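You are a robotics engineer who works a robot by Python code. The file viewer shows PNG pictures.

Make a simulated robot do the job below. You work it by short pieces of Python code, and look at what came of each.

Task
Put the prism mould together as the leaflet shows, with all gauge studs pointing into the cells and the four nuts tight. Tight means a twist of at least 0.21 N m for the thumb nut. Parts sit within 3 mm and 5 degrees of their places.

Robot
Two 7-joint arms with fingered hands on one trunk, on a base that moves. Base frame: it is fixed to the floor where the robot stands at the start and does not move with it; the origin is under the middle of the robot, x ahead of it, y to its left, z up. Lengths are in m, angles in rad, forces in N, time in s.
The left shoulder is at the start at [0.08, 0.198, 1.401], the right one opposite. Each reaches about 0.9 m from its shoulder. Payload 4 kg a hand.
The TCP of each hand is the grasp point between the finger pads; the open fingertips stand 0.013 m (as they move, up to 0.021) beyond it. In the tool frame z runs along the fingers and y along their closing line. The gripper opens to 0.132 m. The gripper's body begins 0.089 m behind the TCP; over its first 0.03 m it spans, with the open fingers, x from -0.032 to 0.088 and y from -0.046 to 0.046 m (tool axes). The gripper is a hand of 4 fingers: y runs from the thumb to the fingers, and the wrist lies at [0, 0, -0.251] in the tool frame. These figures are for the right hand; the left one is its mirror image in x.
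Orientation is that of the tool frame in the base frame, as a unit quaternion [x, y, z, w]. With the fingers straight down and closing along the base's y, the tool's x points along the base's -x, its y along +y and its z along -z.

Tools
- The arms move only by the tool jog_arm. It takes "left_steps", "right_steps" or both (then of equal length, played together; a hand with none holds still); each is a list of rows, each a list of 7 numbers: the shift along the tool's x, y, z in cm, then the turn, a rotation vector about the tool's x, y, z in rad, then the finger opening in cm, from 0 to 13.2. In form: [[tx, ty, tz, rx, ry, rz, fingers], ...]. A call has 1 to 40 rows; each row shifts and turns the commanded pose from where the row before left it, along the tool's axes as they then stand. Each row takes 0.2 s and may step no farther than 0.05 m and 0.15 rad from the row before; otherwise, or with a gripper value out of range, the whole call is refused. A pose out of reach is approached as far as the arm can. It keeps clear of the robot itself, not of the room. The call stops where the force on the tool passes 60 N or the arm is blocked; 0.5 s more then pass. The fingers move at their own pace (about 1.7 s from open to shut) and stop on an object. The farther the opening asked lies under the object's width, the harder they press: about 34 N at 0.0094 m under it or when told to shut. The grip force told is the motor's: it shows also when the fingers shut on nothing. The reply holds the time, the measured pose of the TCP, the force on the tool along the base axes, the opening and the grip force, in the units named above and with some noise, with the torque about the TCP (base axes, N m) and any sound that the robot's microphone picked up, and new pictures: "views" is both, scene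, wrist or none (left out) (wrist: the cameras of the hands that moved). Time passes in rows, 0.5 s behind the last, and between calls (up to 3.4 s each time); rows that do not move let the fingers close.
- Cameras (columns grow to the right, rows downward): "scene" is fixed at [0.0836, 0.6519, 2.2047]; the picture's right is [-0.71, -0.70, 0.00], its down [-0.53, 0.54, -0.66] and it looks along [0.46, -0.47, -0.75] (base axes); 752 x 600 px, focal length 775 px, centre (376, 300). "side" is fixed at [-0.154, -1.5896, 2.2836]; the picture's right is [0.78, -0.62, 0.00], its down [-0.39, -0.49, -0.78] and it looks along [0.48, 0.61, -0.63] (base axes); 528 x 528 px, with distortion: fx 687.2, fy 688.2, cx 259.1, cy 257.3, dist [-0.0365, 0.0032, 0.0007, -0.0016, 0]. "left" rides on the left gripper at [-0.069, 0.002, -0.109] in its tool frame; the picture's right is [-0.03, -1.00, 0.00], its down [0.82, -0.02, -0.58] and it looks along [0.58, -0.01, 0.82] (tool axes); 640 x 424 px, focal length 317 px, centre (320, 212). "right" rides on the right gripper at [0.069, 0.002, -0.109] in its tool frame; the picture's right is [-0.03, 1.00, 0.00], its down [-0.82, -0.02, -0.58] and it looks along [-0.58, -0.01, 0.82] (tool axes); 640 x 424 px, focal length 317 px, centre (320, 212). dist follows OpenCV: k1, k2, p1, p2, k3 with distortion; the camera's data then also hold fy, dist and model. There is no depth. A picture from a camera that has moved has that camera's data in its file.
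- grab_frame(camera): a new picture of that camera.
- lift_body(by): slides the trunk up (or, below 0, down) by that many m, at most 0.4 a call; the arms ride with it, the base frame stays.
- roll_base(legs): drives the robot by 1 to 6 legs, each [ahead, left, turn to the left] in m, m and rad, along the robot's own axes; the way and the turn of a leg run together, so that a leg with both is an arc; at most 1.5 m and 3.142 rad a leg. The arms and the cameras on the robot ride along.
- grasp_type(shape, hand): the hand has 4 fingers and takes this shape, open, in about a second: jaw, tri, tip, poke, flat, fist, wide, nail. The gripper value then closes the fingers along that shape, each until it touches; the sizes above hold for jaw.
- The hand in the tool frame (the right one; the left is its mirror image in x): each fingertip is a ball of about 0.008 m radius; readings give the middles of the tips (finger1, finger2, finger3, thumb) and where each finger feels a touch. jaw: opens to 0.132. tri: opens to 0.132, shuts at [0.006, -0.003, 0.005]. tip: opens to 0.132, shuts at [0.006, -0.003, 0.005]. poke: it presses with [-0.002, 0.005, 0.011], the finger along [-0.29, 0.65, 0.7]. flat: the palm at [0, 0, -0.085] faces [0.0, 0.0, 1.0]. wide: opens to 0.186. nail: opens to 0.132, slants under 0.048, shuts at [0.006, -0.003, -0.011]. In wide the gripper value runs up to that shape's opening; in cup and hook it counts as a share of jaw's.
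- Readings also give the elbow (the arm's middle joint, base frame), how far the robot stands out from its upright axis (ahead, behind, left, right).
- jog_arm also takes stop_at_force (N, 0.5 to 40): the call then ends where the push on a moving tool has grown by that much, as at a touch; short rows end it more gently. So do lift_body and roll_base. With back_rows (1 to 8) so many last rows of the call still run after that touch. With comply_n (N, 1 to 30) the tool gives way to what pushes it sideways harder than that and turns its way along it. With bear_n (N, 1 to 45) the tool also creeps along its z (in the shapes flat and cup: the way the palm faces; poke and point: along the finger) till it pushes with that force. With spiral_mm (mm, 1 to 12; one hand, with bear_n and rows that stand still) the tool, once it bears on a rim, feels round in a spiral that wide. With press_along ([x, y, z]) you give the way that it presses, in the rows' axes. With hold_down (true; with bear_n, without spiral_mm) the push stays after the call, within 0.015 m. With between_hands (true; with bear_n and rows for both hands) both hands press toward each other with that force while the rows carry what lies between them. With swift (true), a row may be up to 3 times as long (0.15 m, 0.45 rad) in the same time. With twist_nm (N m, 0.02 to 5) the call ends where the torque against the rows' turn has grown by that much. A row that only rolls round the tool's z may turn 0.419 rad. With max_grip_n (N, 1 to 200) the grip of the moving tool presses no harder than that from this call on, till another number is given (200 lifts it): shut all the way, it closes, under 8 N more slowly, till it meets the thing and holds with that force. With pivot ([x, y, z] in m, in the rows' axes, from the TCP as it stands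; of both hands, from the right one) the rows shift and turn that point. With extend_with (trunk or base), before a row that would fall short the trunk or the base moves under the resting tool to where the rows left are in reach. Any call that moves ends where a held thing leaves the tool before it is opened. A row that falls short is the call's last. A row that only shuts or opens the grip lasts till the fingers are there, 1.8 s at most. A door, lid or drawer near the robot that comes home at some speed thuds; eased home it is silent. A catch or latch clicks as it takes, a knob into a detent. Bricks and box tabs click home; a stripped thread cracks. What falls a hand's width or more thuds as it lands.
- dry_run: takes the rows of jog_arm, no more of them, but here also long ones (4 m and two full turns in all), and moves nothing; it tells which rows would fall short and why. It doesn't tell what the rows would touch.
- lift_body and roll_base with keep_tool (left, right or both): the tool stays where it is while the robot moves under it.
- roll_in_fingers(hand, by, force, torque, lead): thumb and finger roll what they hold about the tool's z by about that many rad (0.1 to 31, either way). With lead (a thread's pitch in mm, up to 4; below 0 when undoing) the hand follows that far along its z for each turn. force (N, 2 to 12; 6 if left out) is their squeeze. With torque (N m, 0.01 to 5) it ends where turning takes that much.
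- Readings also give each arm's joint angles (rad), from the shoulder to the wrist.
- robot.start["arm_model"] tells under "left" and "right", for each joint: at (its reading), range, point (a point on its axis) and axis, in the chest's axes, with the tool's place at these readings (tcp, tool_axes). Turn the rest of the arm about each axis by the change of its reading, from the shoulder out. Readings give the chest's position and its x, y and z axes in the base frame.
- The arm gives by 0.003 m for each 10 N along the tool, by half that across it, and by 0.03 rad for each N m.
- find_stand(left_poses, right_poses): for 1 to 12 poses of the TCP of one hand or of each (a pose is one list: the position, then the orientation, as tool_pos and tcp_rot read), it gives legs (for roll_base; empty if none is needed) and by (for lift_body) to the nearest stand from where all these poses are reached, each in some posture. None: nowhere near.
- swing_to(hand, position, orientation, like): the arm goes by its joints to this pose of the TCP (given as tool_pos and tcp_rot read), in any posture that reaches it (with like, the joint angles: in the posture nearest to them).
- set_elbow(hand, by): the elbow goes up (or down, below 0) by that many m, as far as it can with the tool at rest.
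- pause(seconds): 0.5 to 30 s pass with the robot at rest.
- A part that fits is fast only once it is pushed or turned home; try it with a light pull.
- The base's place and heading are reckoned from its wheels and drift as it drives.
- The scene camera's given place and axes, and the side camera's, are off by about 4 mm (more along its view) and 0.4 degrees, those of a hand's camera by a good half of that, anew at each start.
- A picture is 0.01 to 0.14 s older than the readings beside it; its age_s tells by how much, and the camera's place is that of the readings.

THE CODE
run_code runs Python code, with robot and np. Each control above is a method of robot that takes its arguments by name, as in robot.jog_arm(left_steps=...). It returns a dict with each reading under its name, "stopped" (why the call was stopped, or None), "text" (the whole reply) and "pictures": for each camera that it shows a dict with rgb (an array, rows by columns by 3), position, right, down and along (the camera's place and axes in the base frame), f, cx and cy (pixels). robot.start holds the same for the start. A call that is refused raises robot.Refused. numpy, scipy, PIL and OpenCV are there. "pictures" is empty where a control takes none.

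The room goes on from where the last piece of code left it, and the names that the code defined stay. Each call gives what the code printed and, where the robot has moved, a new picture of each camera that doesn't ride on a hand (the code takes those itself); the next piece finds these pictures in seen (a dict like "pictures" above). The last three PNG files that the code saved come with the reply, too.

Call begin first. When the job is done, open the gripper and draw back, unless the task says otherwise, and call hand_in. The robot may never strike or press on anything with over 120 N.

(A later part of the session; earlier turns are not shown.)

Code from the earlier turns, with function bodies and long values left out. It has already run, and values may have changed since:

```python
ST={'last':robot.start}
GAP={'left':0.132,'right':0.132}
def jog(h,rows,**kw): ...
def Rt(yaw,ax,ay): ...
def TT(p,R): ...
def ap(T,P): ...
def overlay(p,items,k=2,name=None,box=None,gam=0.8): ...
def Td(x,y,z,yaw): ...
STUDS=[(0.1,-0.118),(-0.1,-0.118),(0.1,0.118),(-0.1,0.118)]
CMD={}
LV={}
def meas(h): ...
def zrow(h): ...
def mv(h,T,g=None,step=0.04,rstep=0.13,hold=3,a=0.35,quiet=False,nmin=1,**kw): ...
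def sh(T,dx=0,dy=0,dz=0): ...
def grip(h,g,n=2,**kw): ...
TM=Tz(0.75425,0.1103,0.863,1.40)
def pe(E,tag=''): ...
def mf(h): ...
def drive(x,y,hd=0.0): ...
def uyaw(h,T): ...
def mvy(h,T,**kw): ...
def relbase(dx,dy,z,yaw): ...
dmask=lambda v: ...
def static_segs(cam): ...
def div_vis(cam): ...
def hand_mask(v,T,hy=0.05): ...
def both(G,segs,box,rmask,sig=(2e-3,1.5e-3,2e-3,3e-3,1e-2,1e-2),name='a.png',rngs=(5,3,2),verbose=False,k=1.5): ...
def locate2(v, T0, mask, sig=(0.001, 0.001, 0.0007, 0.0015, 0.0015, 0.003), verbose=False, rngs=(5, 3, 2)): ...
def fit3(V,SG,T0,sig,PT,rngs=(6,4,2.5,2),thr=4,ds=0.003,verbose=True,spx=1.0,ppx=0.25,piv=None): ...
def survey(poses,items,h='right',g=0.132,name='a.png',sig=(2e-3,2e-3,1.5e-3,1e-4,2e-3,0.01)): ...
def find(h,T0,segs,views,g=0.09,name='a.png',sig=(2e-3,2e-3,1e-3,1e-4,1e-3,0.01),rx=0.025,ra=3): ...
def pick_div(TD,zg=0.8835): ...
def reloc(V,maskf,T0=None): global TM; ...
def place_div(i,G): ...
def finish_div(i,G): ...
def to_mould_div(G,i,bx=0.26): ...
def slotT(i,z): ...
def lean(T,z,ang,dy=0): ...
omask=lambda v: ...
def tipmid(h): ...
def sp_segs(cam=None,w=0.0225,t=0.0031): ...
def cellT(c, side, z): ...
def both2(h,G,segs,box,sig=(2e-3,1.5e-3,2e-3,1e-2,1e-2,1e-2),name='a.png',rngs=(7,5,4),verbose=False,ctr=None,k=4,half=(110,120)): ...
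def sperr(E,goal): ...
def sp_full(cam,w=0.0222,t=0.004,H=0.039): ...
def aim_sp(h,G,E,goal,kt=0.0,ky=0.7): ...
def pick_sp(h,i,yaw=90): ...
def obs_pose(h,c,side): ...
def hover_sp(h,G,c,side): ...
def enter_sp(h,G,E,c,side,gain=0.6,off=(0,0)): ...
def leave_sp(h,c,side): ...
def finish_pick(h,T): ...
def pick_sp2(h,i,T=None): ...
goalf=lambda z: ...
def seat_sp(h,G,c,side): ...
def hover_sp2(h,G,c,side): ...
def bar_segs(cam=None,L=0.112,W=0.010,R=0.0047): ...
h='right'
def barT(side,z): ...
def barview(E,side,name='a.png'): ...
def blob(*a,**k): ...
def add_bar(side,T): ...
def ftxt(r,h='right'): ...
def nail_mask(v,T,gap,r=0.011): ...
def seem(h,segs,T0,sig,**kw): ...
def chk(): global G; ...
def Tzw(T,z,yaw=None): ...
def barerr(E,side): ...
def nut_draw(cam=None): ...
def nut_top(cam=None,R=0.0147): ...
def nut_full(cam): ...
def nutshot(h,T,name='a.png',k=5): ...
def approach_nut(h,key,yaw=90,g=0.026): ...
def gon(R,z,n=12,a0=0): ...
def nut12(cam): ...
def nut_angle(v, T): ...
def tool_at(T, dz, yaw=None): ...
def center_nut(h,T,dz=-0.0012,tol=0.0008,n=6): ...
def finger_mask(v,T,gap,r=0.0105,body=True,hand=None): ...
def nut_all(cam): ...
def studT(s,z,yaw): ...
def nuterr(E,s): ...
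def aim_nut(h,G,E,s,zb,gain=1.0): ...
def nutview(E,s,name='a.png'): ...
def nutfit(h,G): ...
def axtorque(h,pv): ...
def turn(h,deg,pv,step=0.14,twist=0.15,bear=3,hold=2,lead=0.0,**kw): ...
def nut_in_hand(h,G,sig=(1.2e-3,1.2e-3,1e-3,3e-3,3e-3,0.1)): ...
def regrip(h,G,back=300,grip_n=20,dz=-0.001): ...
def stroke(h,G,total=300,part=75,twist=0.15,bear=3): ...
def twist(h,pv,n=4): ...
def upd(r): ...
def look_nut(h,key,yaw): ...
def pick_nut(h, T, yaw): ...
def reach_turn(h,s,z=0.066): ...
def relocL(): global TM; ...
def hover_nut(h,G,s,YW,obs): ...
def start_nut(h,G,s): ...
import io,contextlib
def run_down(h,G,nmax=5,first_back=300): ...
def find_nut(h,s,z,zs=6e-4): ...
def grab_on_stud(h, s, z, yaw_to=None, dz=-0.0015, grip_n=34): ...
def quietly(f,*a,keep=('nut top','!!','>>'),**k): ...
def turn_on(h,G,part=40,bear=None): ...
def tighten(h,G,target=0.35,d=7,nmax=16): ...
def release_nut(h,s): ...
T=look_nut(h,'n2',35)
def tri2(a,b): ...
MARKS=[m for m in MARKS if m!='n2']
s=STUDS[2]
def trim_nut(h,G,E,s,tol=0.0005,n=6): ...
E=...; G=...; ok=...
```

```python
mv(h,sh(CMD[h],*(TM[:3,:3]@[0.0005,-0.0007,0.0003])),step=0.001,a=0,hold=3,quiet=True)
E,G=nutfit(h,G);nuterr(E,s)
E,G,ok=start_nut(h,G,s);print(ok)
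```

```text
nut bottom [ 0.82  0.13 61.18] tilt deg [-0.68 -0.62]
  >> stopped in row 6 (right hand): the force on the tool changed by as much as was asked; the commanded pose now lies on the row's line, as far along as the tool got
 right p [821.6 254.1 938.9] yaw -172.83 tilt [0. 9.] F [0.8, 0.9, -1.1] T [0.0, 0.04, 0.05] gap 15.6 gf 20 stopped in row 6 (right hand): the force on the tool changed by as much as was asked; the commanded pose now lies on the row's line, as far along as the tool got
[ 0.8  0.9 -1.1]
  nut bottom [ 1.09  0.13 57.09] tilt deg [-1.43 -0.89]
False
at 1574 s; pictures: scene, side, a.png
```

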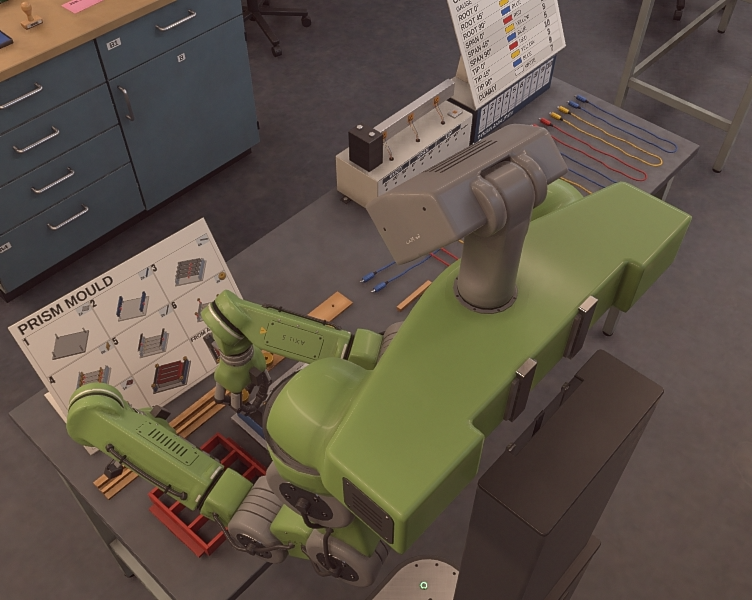

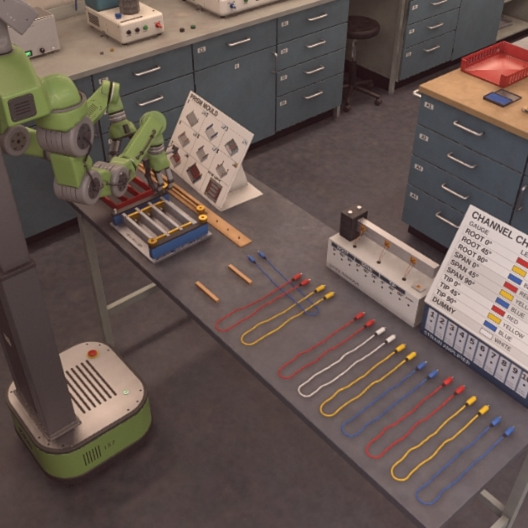

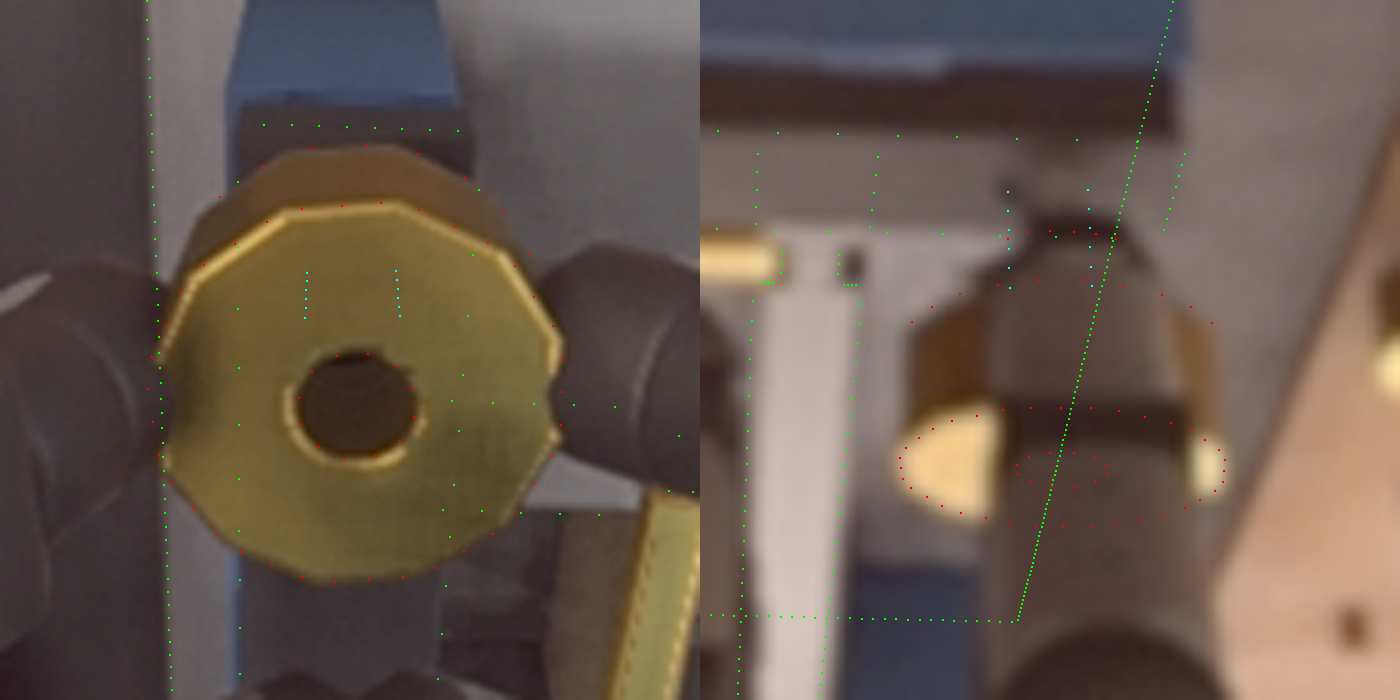

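```python
mv(h,sh(CMD[h],*(TM[:3,:3]@[-0.0005,0,-0.001])),step=0.001,a=0,hold=2,quiet=True)
r=mv(h,sh(CMD[h],dz=-0.004),step=0.001,a=0,stop_at_force=4.5);print(mf(h))
r=jog(h,[zrow(h)]*8,bear_n=3);CMD[h]=meas(h);print(mf(h))
E,G=nutfit(h,G);b=nuterr(E,s);pe(G,'G')
nutview(E,s)
if b[2]<0.0535:
    st=stroke(h,G,total=300,part=75)
    meas(h);T,G=nut_in_hand(h,G);nutshot(h,T,'b.png',k=4)
```

```text
>> stopped in row 6 (right hand): the force on the tool changed by as much as was asked; the commanded pose now lies on the row's line, as far along as the tool got
 right p [820.8 254.8 935. ] yaw -172.77 tilt [1. 7.] F [2.3, 1.8, -1.2] T [-0.01, 0.04, 0.06] gap 15.7 gf 20 stopped in row 6 (right hand): the force on the tool changed by as much as was asked; the commanded pose now lies on the row's line, as far along as the tool got
[ 2.3  1.8 -1.2]
[1.57 1.7  1.99]
  nut bottom [ 1.04  0.76 52.75] tilt deg [-0.71 -0.74]
G [18.81  0.3  -1.23] [  -4.62 -179.36   -0.6 ]
turn: yaw 112.4 (-74.7) axis [100.9 119.4  71.2] F [ 2.1 -0.6  2.4] Tz 0.08 axis 0.04 | None ["right joints allow a turn about the tool's z of: [3.665, -2.618]"]
turn: yaw 37.1 (-75.3) axis [ 99.7 119.8  70.9] F [-0.7 -1.5  2.1] Tz 0.04 axis 0.02 | None ["right joints allow a turn about the tool's z of: [2.269, -3.84]"]
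turn: yaw -37.6 (-74.7) axis [ 99.9 120.1  70.4] F [-2.3  1.1  2.4] Tz 0.03 axis 0.00 | None ["right joints allow a turn about the tool's z of: [1.047, -5.061]"]
  !! ['right hand out of reach, approached as far as the arm can: row 9 (row 9: joint 7 at its end (1 is at the shoulder); short by 0.0 m and 0.0 rad)']
turn: yaw -105.1 (-67.4) axis [100.2 119.5  70.1] F [-0.9  1.8  3.4] Tz 0.10 axis 0.07 | None ['right hand out of reach, approached as far as the arm can: row 9 (row 9: joint 7 at its end (1 is at the shoulder); short by 0.0 m and 0.0 rad)', "right joints allow a turn about the tool's z of: [0.0, -6.109]"]
  in tool [19.03  0.32 -1.54] yaw 4.89
at 1589 s; pictures: scene, side, a.png, b.png
```

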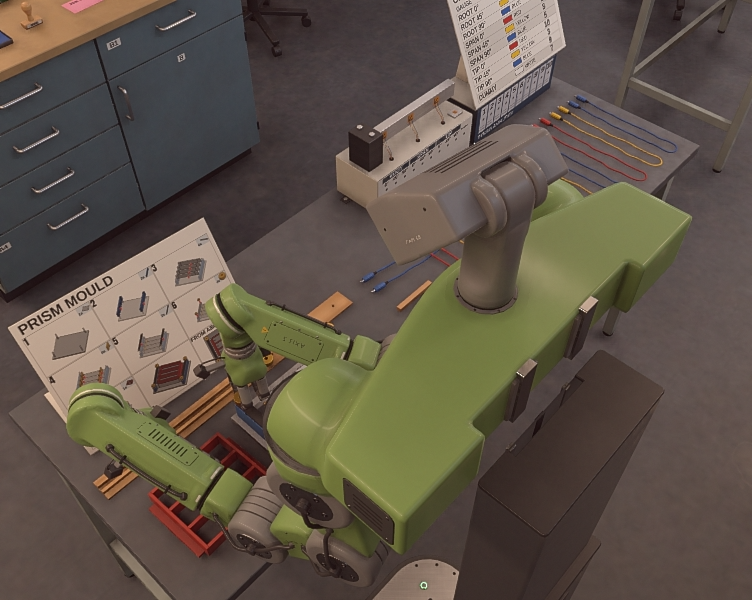

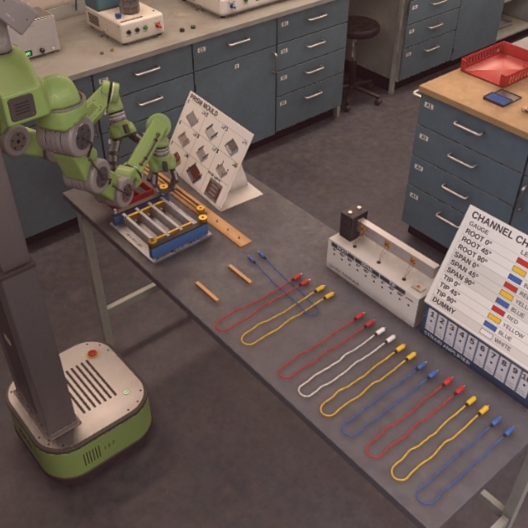

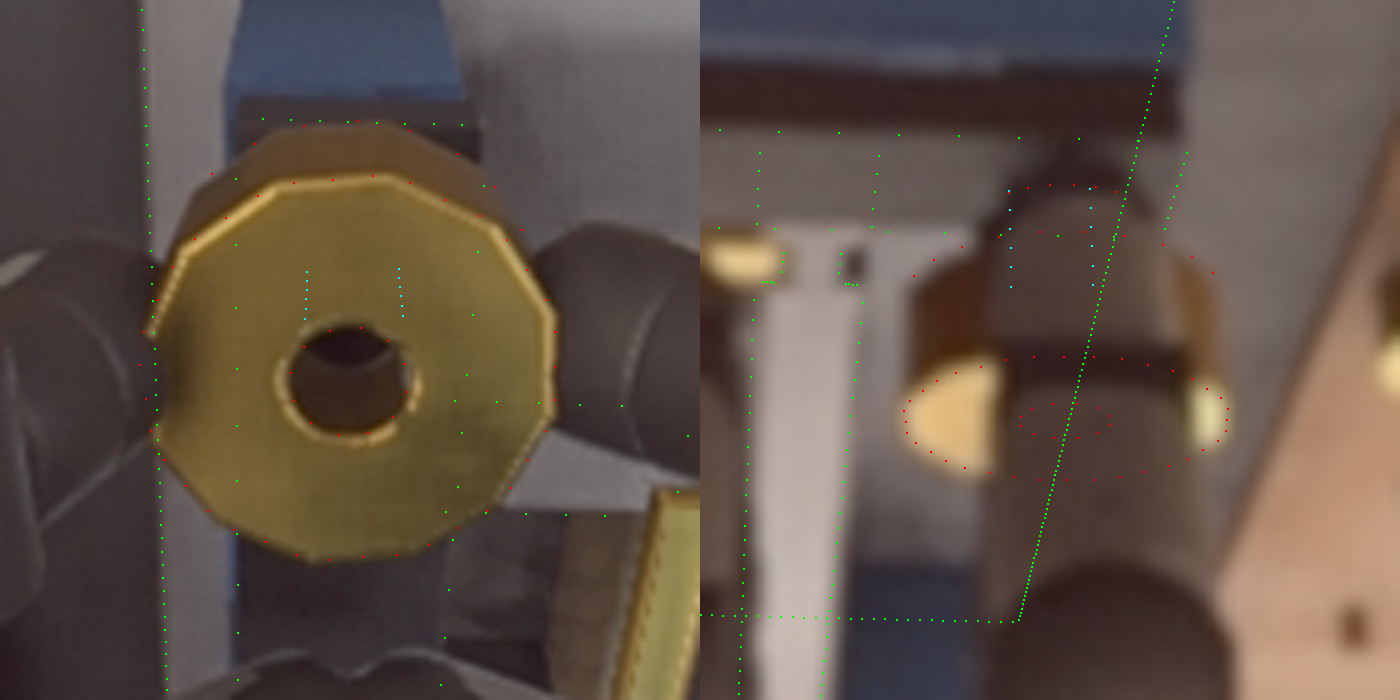

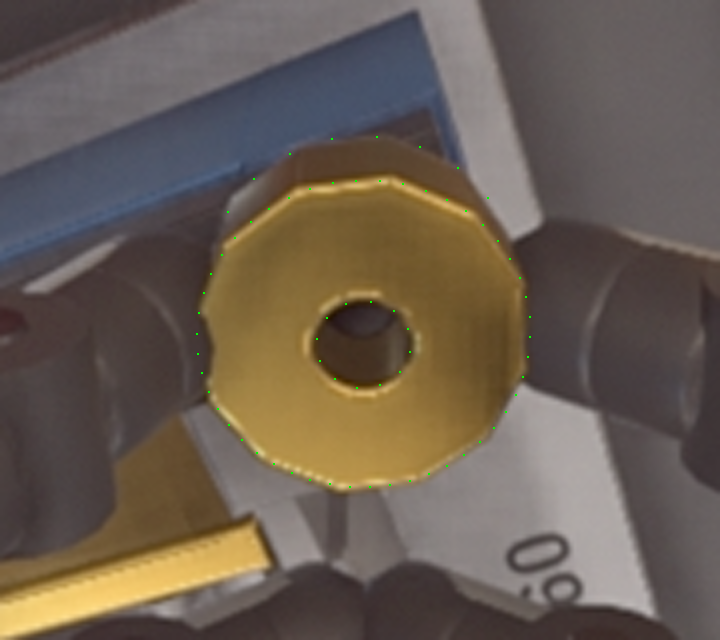

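```python
def turn_on(h,G,part=60,bear=1.0,ylo=-92):
    pv=np.array([G[0,3],G[1,3],0])
    while uyaw(h,CMD[h])>ylo+8:
        d=min(part,uyaw(h,CMD[h])-ylo)
        with contextlib.redirect_stdout(io.StringIO()) as buf: r=turn(h,d,pv,step=0.12,hold=3,twist=0.15,bear=bear)
        print(buf.getvalue().split('["right joints')[0].strip()[:230])
        if 'out of reach' in r['text']: return False
        if r['stopped'] or axtorque(h,pv)[0]>0.13:
            t,ts=twist(h,pv,2);print('twist',t)
            if t>0.11 or r['stopped']: return True
    return False
def run_down(h,s,z,yhi=205,ylo=-92,nmax=5):
    for i in range(nmax):
        with contextlib.redirect_stdout(io.StringIO()):
            grip(h,0.044,n=3);mv(h,sh(CMD[h],dz=0.003),step=0.002,a=0,hold=0,quiet=True)
        y=uyaw(h,meas(h));yt=y+(yhi-y+4)//30*30
        G,z=quietly(grab_on_stud,h,s,z-0.001,yaw_to=yt,dz=-0.0012)
        if turn_on(h,G,ylo=ylo): return G,z,True
    return G,z,False
G,zt,seated=run_down(h,s,0.0722,nmax=3);print(seated)
meas(h);T,G=nut_in_hand(h,G);nutshot(h,T,k=4)
```

```text
['  nut top z_M 70.5 G [18.6  0.7 -1.2] F [ 0.07  0.07 -0.04]']
turn: yaw 140.6 (-59.6) axis [101.2 120.7  68. ] F [-0.1  1.4  0.7] Tz 0.08 axis 0.06 | None
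turn: yaw 80.2 (-60.4) axis [100.5 119.5  68.2] F [ 1.2 -1.7  1.1] Tz 0.05 axis 0.02 | None
turn: yaw 20.3 (-59.9) axis [100.7 119.9  67.7] F [-1.4 -2.8  1.7] Tz 0.07 axis 0.03 | None
turn: yaw -39.9 (-60.2) axis [100.3 118.7  67.3] F [-3.  -2.7  1.3] Tz 0.10 axis 0.03 | None
turn: yaw -91.9 (-52.0) axis [100.1 120.3  66.8] F [-3.5  0.6  1.9] Tz 0.11 axis 0.04 | None
['  nut top z_M 69.0 G [18.4 -0.1 -2.2] F [ 0.14 -0.17  0.3 ]']
turn: yaw 144.8 (-59.7) axis [102.9 118.3  66.4] F [ 4.7 -3.6  1.2] Tz 0.03 axis 0.02 | None
turn: yaw 84.7 (-60.1) axis [100.4 117.7  65.6] F [-0.  -7.9  1.2] Tz 0.06 axis 0.05 | None
turn: yaw 24.6 (-60.1) axis [ 98.2 119.2  65.7] F [-6.7 -6.5  0.5] Tz 0.11 axis 0.06 | None
turn: yaw -35.2 (-59.8) axis [ 97.9 122.   65.7] F [-7.4  0.9  0.9] Tz 0.06 axis -0.00 | None
turn: yaw -92.1 (-56.9) axis [100.9 123.5  64.3] F [0.  7.4 0.7] Tz 0.03 axis 0.03 | None
['  nut top z_M 68.7 G [17.9 -0.  -2.3] F [-0.45  0.73  0.06]']
turn: yaw 147.5 (-60.2) axis [100.8 119.5  64.7] F [ 0.  -0.6  1.3] Tz 0.03 axis 0.04 | None
turn: yaw 87.3 (-60.1) axis [101.8 119.5  65.6] F [ 0.2 -3.   1.5] Tz 0.04 axis 0.04 | None
turn: yaw 27.6 (-59.7) axis [100.7 119.3  66.2] F [-3.2 -3.6  1.3] Tz 0.04 axis 0.02 | None
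turn: yaw -32.4 (-60.0) axis [101.9 120.2  64.6] F [-3.8 -2.   1.6] Tz 0.11 axis 0.04 | None
turn: yaw -91.9 (-59.5) axis [100.3 119.1  64.3] F [-2.8 -1.2  0.8] Tz 0.04 axis -0.01 | None
False
  in tool [18.33 -0.05 -2.99] yaw 3.17
at 1677 s; pictures: scene, side, b.png, a.png
```

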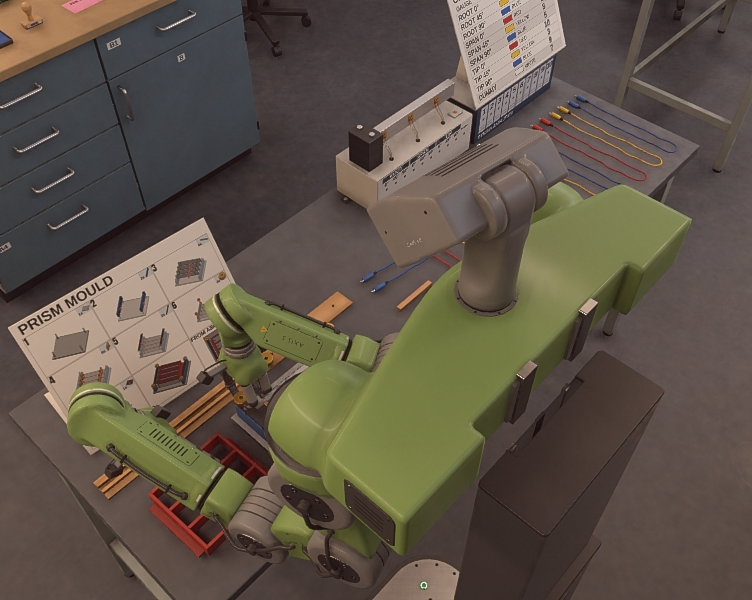

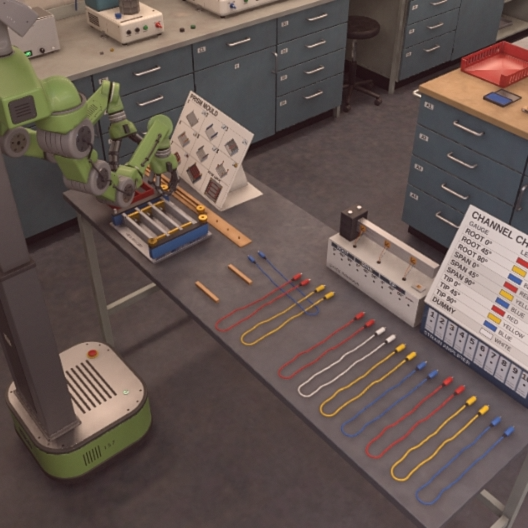

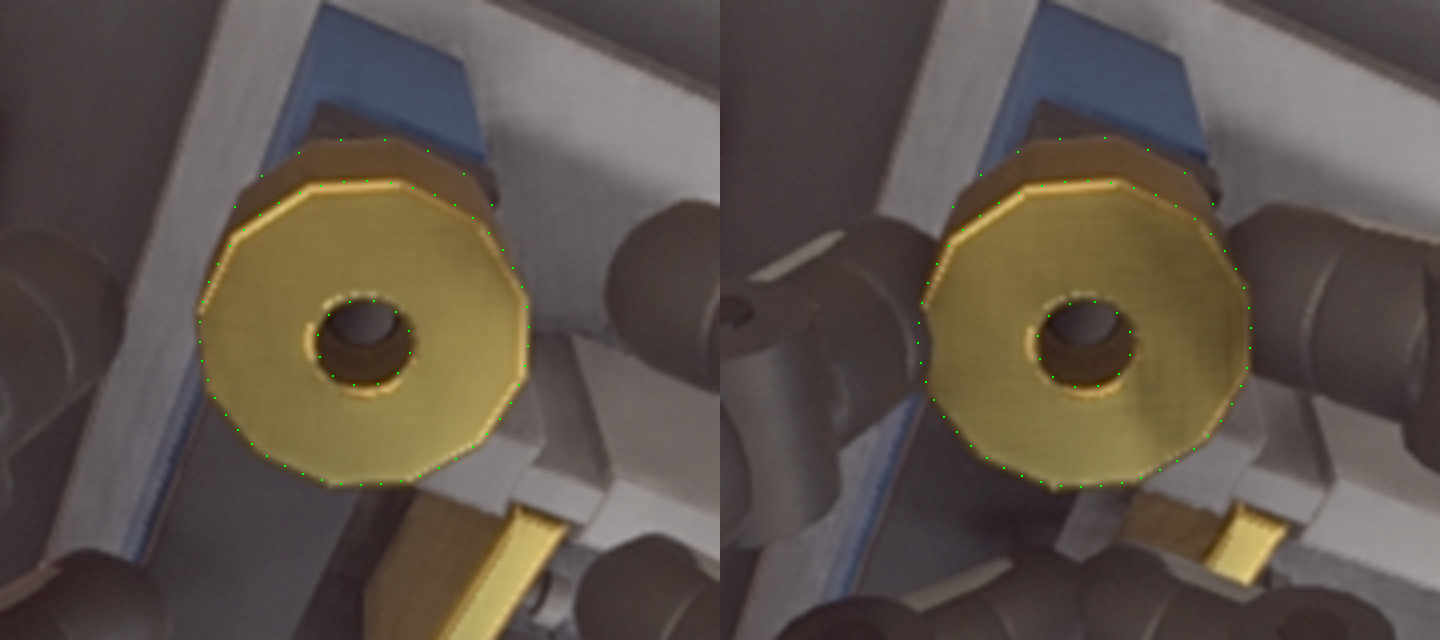

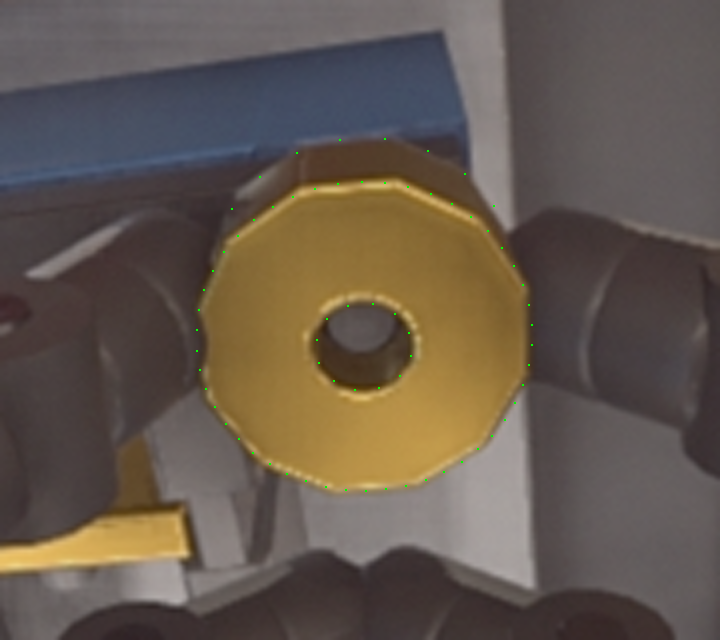

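```python
G,zt,seated=run_down(h,s,zt,nmax=2);print(seated,uyaw(h,CMD[h]))
if seated and uyaw(h,CMD[h])<-20:
    G,zt,seated=run_down(h,s,0.0675,yhi=120,nmax=1)
if seated: G,t=tighten(h,G)
meas(h);T,G=nut_in_hand(h,G);nutshot(h,T,k=4)
```

```text
['  nut top z_M 66.7 G [17.3 -1.  -0.8] F [0.2  0.22 0.45]']
turn: yaw 151.5 (-59.8) axis [100.4 121.4  65.4] F [2.6 3.1 0.8] Tz 0.08 axis 0.00 | None
turn: yaw 91.3 (-60.2) axis [101.5 121.2  64.7] F [4.2 0.6 1.1] Tz 0.10 axis 0.03 | None
turn: yaw 31.4 (-60.0) axis [101.4 119.6  64.1] F [ 4.  -2.   0.8] Tz 0.05 axis -0.02 | None
turn: yaw -28.7 (-60.1) axis [100.8 118.7  63.8] F [ 0.9 -4.1  1.5] Tz 0.09 axis 0.03 | None
turn: yaw -88.5 (-59.9) axis [ 99.2 119.6  63.5] F [-1.6 -1.5  0.1] Tz -0.02 axis -0.06 | None
['  nut top z_M 66.9 G [17.7 -0.3 -1.4] F [-0.03  0.12  0.  ]']
turn: yaw 148.8 (-32.5) axis [100.6 120.4  63.8] F [ 0.8 -0.9  0.4] Tz 0.06 axis 0.07 | stopped in row 6 (right hand): the torque grew by the amount asked; the commanded pose is now the measured one
twist 0.058919663638623054
True 148.7664917624711
twist 0.041 [0.03 0.06 0.04] nut turned -0.0 yaw 148.8 F [ 0.33  0.1  -0.14] G [17.5  0.3 -1.6] []
twist 0.188 [0.2  0.16 0.21] nut turned 5.1 yaw 142.1 F [ 1.68 -1.23 -0.53] G [17.6  0.3 -1.7] []
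twist 0.199 [0.2  0.17 0.24] nut turned 11.3 yaw 135.2 F [ 1.37 -1.73  2.17] G [17.6  0.3 -1.8] []
twist 0.203 [0.2  0.22 0.18] nut turned 18.6 yaw 127.9 F [-0.78 -0.3   2.54] G [17.7  0.3 -1.9] []
twist 0.248 [0.23 0.26 0.25] nut turned 25.8 yaw 121.0 F [ 1.04 -2.45  1.87] G [17.9  0.4 -1.9] []
twist 0.298 [0.32 0.26 0.31] nut turned 32.8 yaw 113.9 F [ 1.14 -2.94  1.09] G [18.   0.3 -1.9] []
twist 0.320 [0.32 0.3  0.34] nut turned 39.5 yaw 106.9 F [ 0.   -4.12  2.59] G [18.1  0.5 -1.9] []
twist 0.346 [0.33 0.36 0.35] nut turned 45.3 yaw 100.2 F [-1.34 -3.13  2.13] G [18.   0.6 -2. ] []
twist 0.386 [0.37 0.4  0.39] nut turned 51.4 yaw 93.1 F [-0.79 -3.41  0.68] G [18.1  0.5 -2. ] []
  in tool [18.08  0.44 -2.04] yaw 2.54
at 1747 s; pictures: scene, side, b.png, a.png
```

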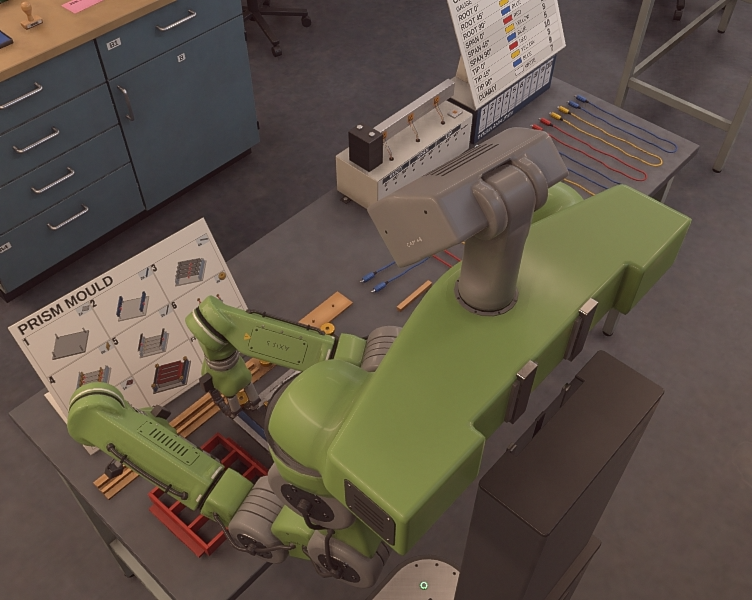

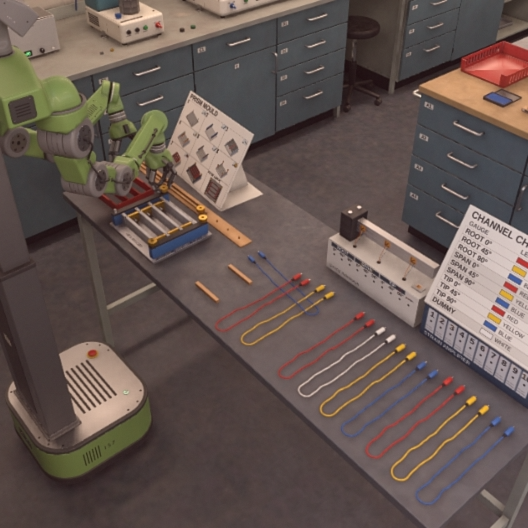

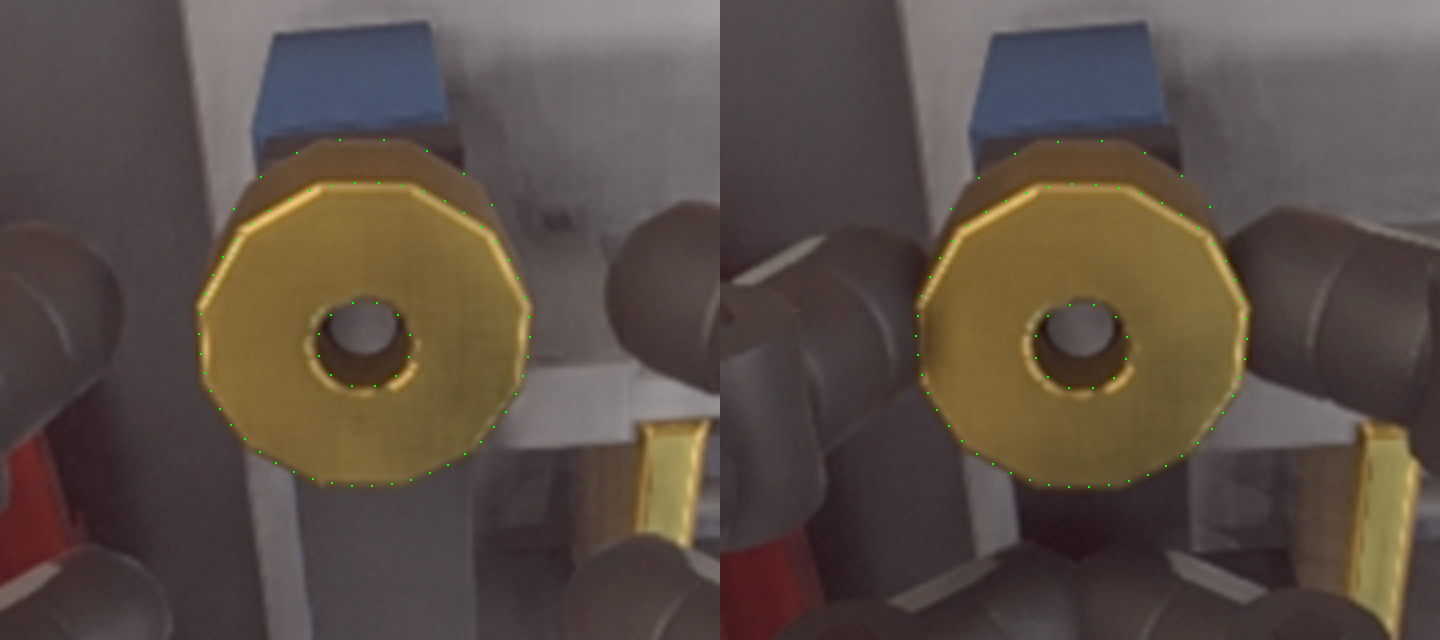

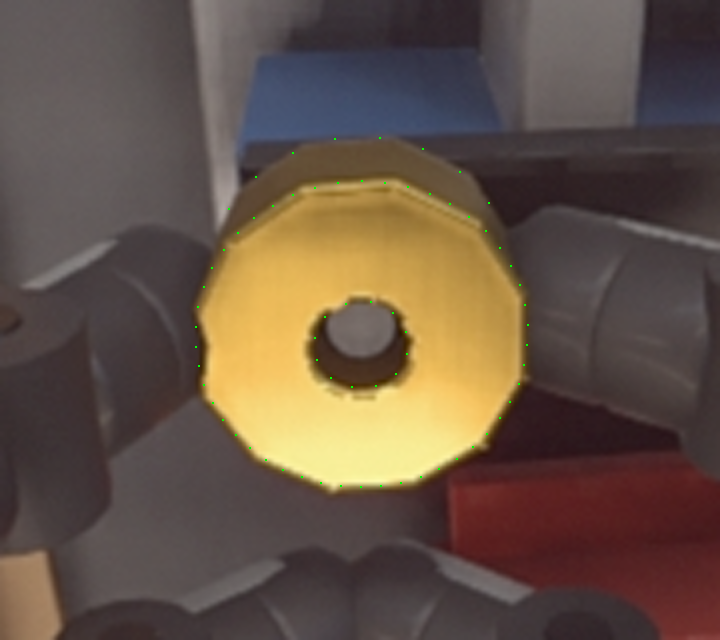

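```python
release_nut(h,s)
mv('left',TM@TT([0.0,0.30,0.13],Rt(90,-22,0)),quiet=True,hold=0)
MARKS=[]
mvy(h,TM@Td(0.13,0.03,0.125,-20),quiet=True,hold=0)
mv(h,TM@Td(0.165,-0.01,0.125,-80),quiet=True,hold=0)
T=look_nut(h,'n1',-80);pe(np.linalg.inv(TM)@T,'n1');print([l for l in ST['last']['text'].split('\n') if 'allow' in l])
overlay(LV[h],[(T,nut12)],k=2,name='a.png')
```

```text
grip right p [839.7 276.8 927.7] yaw 92.53 tilt [ 4. -2.] F [-0.6, -0.5, 0.5] T [-0.03, 0.03, -0.03] gap 44.2 gf 0 
  in tool [19.22  1.06 18.05] yaw -0.00
  flats at 4.2 deg, amp 0.20 mm, R 14.54, n 144
  in tool [19.06  1.09 18.5 ] yaw 4.20
  nut [100.42 119.83  65.96] [ 0.   -0.   92.68]
  in tool [17.9  -2.08 58.24] yaw 0.12
  in tool [19.98  0.18 24.11] yaw 0.17
  flats at 4.5 deg, amp 0.18 mm, R 14.48, n 144
n1 [169.52  -0.56  11.33] [ -0.    -0.   -75.46]
["right joints allow a turn about the tool's z of: [0.524, -5.411]"]
at 1763 s; pictures: scene, side, c.png, a.png
```

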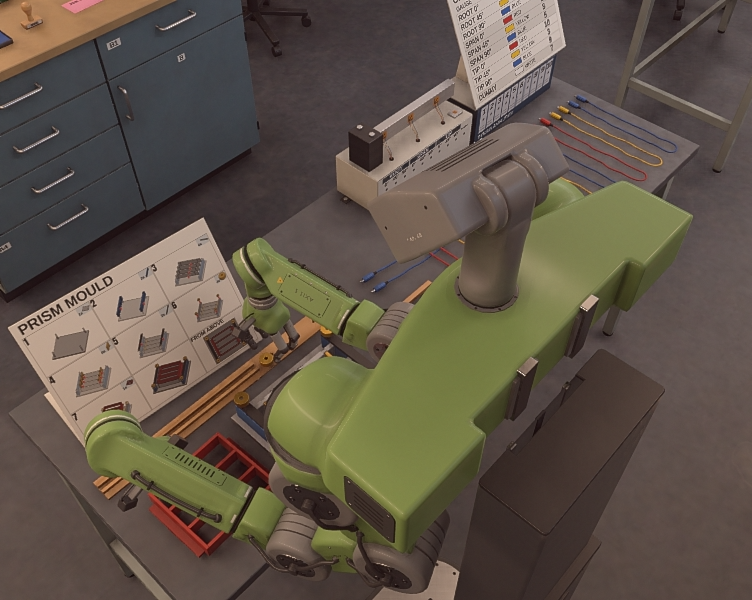

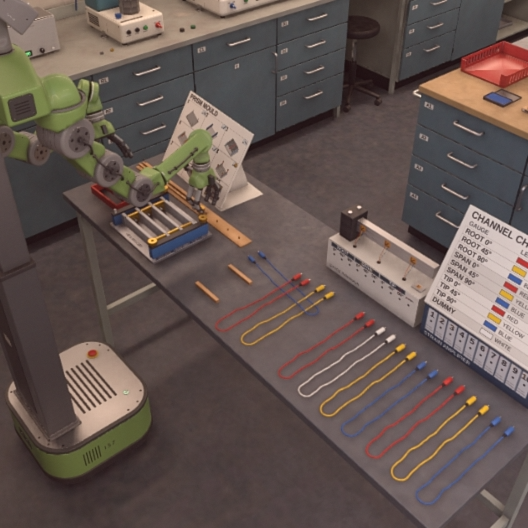

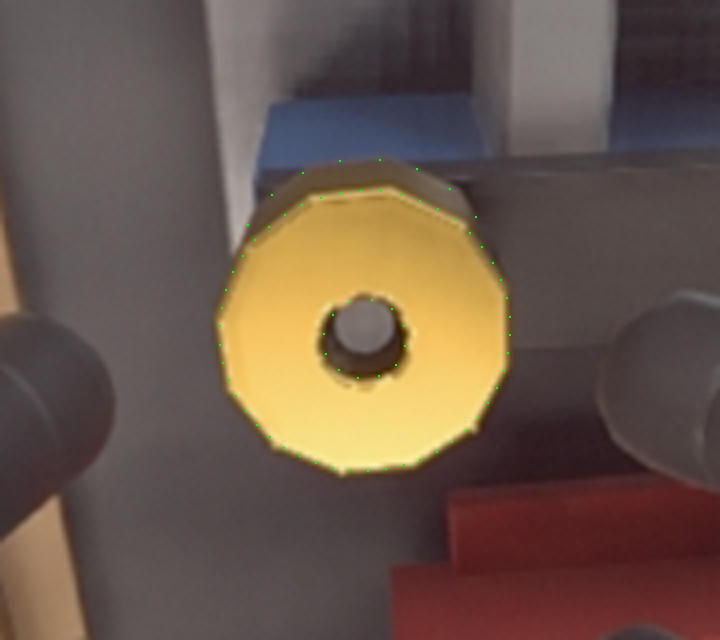

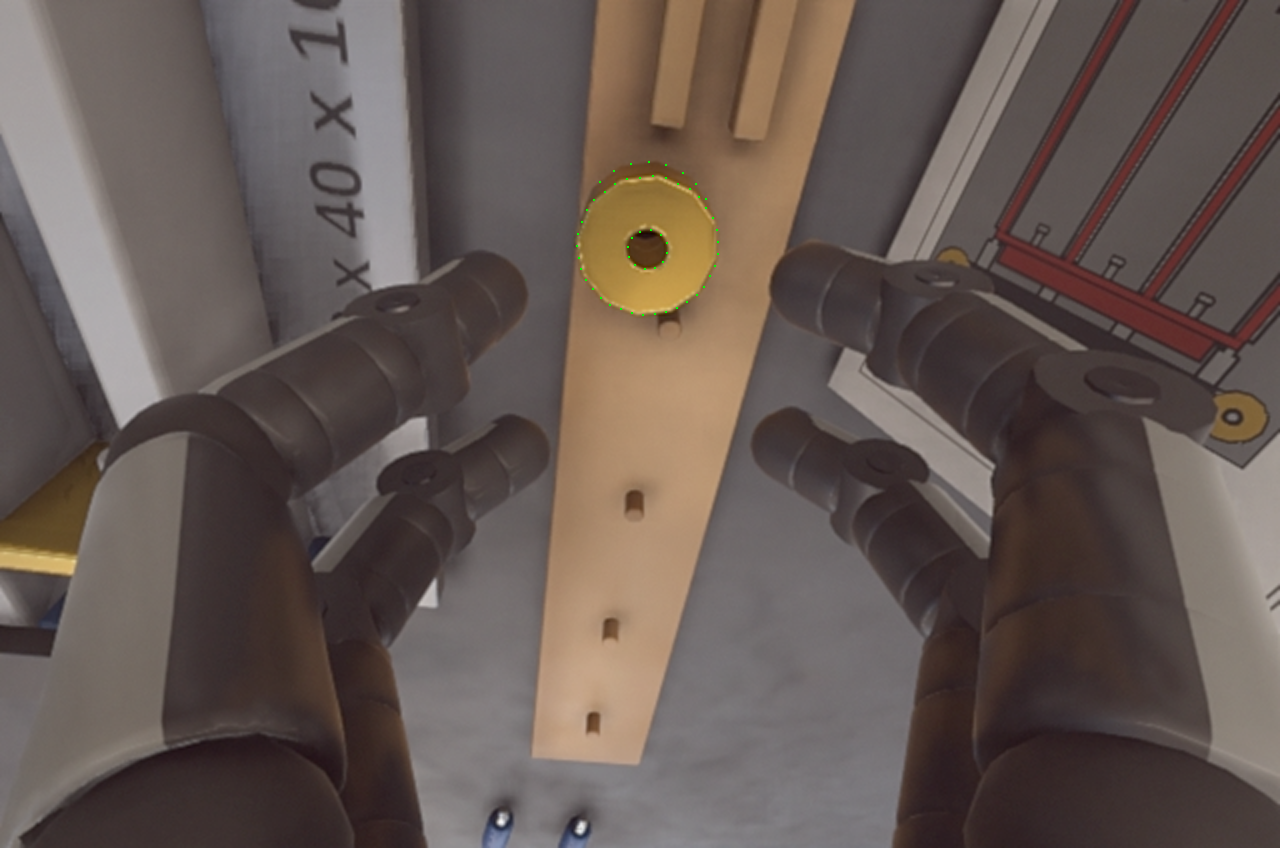

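```python
GAP[h]=0.042
G=pick_nut(h,T,-75)
mv(h,sh(CMD[h],dz=0.075),step=0.015,quiet=True,hold=2)
print(reach_turn(h,STUDS[3]))
```

```text
yaw -75.46266413442277
  in tool [18.35  2.15 17.67] yaw 0.19
  in tool [18.05 -0.86 -0.72] yaw 0.16
grip right p [924.7 124.4 873.5] yaw -71.63 tilt [-3. -0.] F [-0.5, 0.3, -0.8] T [-0.02, 0.04, 0.02] gap 33.3 gf 0 
grip right p [924.7 124.4 873.3] yaw -71.63 tilt [-3. -0.] F [-0.2, -0.1, 0.2] T [0.0, -0.02, -0.01] gap 15.0 gf 20 
['right_finger_gap: 0.015', 'right_finger_force: 20.0', 'right_fingertips: [[0.0187, 0.0186, 0.0038], [-0.0177, 0.0053, 0.0044], [-0.0185, -0.005, 0.004], [0.018, -0.0187, 0.0051]]', 'right_touch: [[0.018, 0.0136, 0.005], -, -, [0.0196, -0.0144, 0.0052]]']
  in tool [17.68 -0.17 -1.1 ] yaw -2.23
['right_finger_gap: 0.015', 'right_finger_force: 20.1', 'right_fingertips: [[0.0187, 0.0186, 0.0038], [-0.0177, 0.0053, 0.0044], [-0.0185, -0.005, 0.004], [0.018, -0.0187, 0.0051]]', 'right_touch: [[0.018, 0.0136, 0.0053], -, -, [0.0194, -0.0141, 0.0048]]']
[ 0.   -0.01 -0.51]
  in tool [17.68 -0.2  -0.92] yaw -3.34
[[-0.998 -0.058 -0.015]
 [-0.058  0.998 -0.005]
 [ 0.016 -0.004 -1.   ]]
right hand would fall short: row 7 (row 7: joint 6, 7 at its end (1 is at the shoulder); short by 0.002 m and 0.087 rad; another posture of the arm reaches the last pose; with extend_with the robot looks for a place from which the rows are in reach)
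right fingertips at the last pose, as now bent (base frame): [[0.657, 0.234, 0.925], [0.632, 0.205, 0.925], [0.622, 0.209, 0.925], [0.621, 0.248, 0.924]]
at 1777 s; pictures: scene, side, a.png
```

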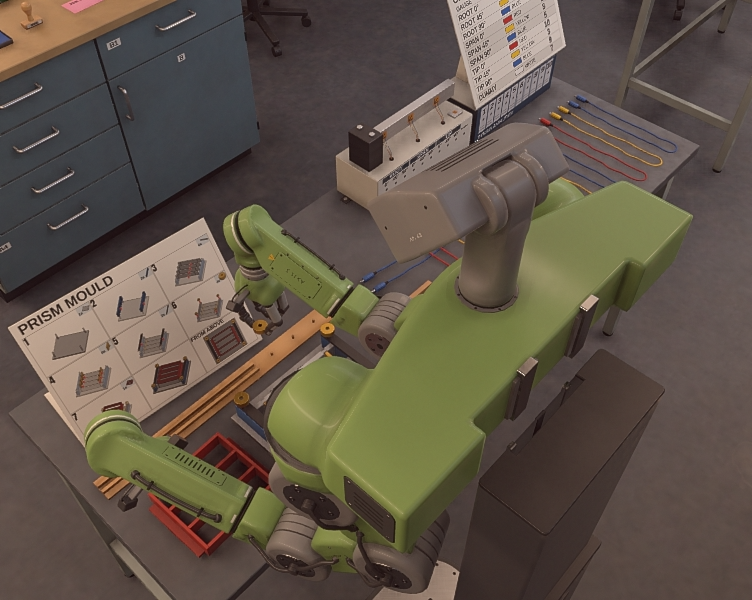

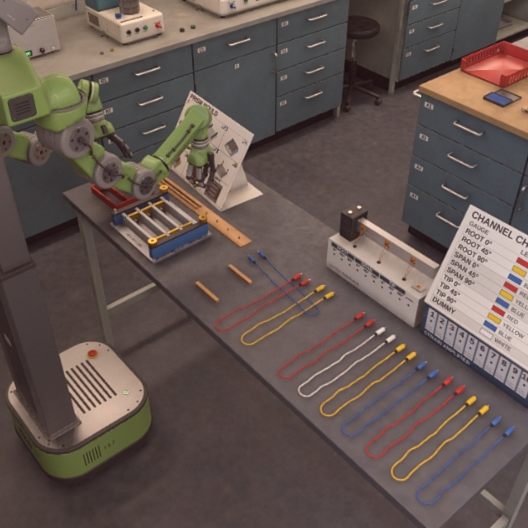

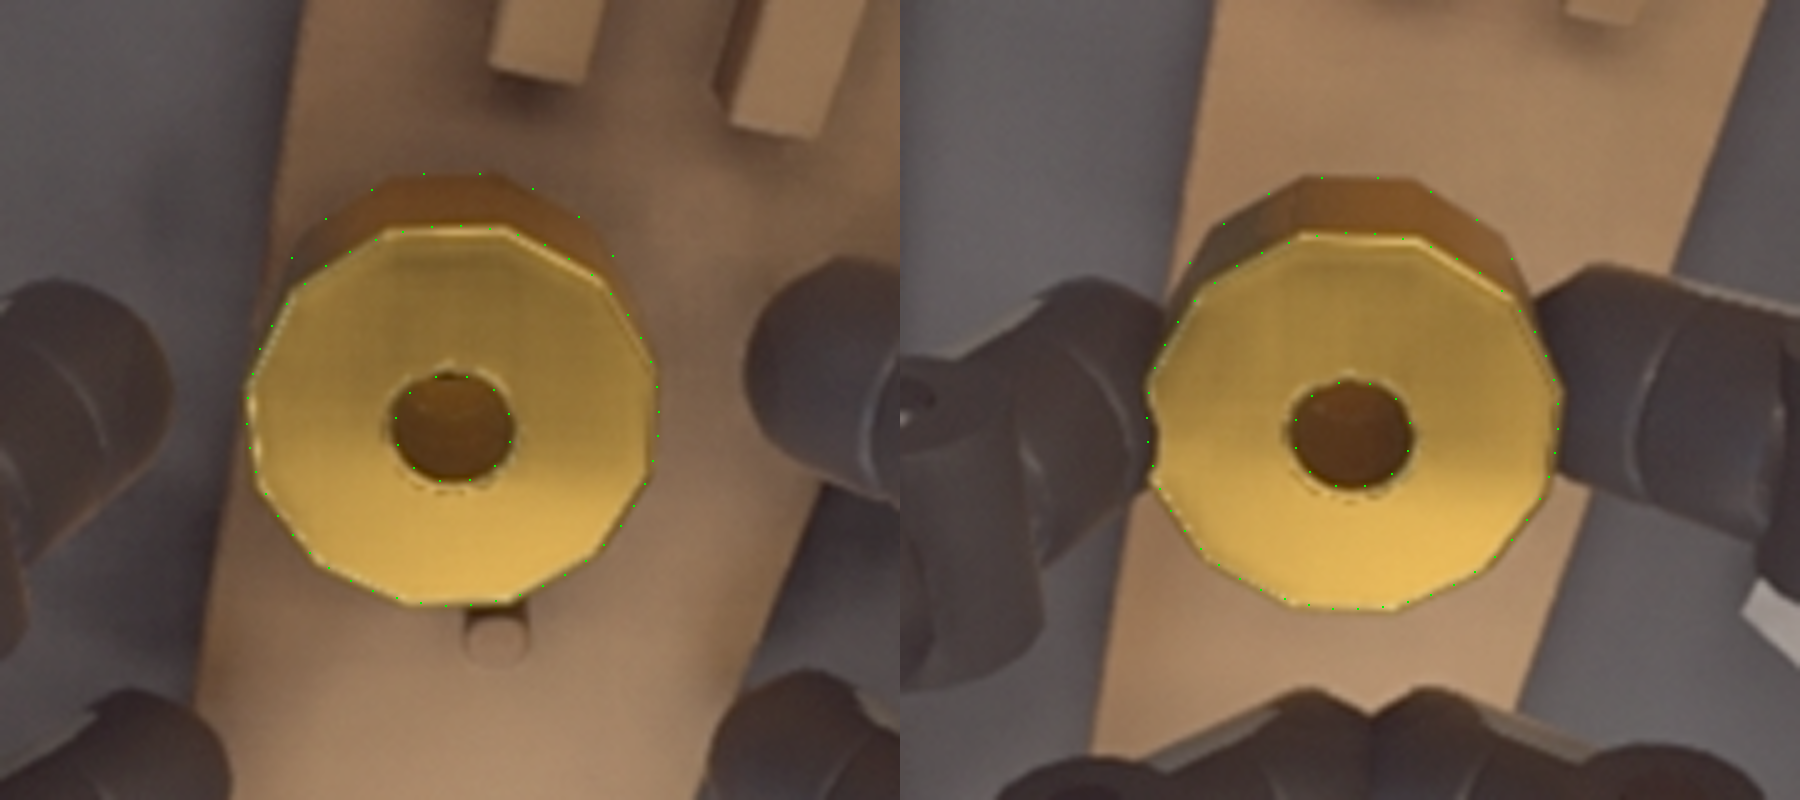

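```python
mvy(h,tool_at(TM@studT((0.09,-0.01),0.125,60),0),step=0.025,rstep=0.1,quiet=True)
drive(0.26,0.195,0.064)
D=relocL()
s=STUDS[3]
E,G=hover_nut(h,G,s,195,TM@TT([-0.07,0.275,0.115],Rt(90,-25,0)))
E,G,ok=trim_nut(h,G,E,s);print(ok);nutview(E,s)
```

```text
drive [0.2556 0.1931 0.062 ] None []
 right p [760.9 160.3 988.4] yaw 63.60 tilt [-1.  2.] F [-0.6, 0.8, -1.5] T [0.02, -0.03, -0.01] gap 15.3 gf 20 
 left p [644.8 446.2 993.6] yaw 93.66 tilt [  22. -376.] F [0.2, 0.2, 0.3] T [-0.01, -0.01, 0.0] gap 130.7 gf 0 
  fit: n 614 pts 0 inl 461 med 0.29 dx mm [ 0.89 -0.07  0.13] deg [ 0.01 -0.05 -0.22] sd [0.57 0.53 0.4  0.04 0.05 0.07]
dTM [-0.53 -0.33  0.1 ] [ 0.01 -0.05 -0.22]
  fit: n 133 pts 0 inl 94 med 0.25 dx mm [-1.45  2.47 -0.7 ] deg [-0.01 -0.01 -0.01] sd [0.29 0.37 0.48 0.1  0.11 0.07]
  fit: n 503 pts 0 inl 364 med 0.32 dx mm [ 0.97  1.69 -0.31] deg [ 0.09 -0.15 -0.11] sd [0.6  0.55 0.48 0.06 0.08 0.08]
  fit: n 66 pts 0 inl 44 med 0.48 dx mm [-0.13  0.67  0.12] deg [ 0.32 -0.51 -0.29] sd [0.17 0.08 0.37 0.83 0.72 1.44]
  nut bottom [ 0.99 -1.76 74.15] tilt deg [0.31 0.67]
  nut bottom [-0.79 -0.07 68.06] tilt deg [0.07 0.56]
  nut bottom [ 0.06  0.36 66.1 ] tilt deg [0.13 0.49]
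  nut bottom [ 0.4   0.21 63.52] tilt deg [0.02 0.52]
True
at 1800 s; pictures: scene, side, b.png, a.png
```

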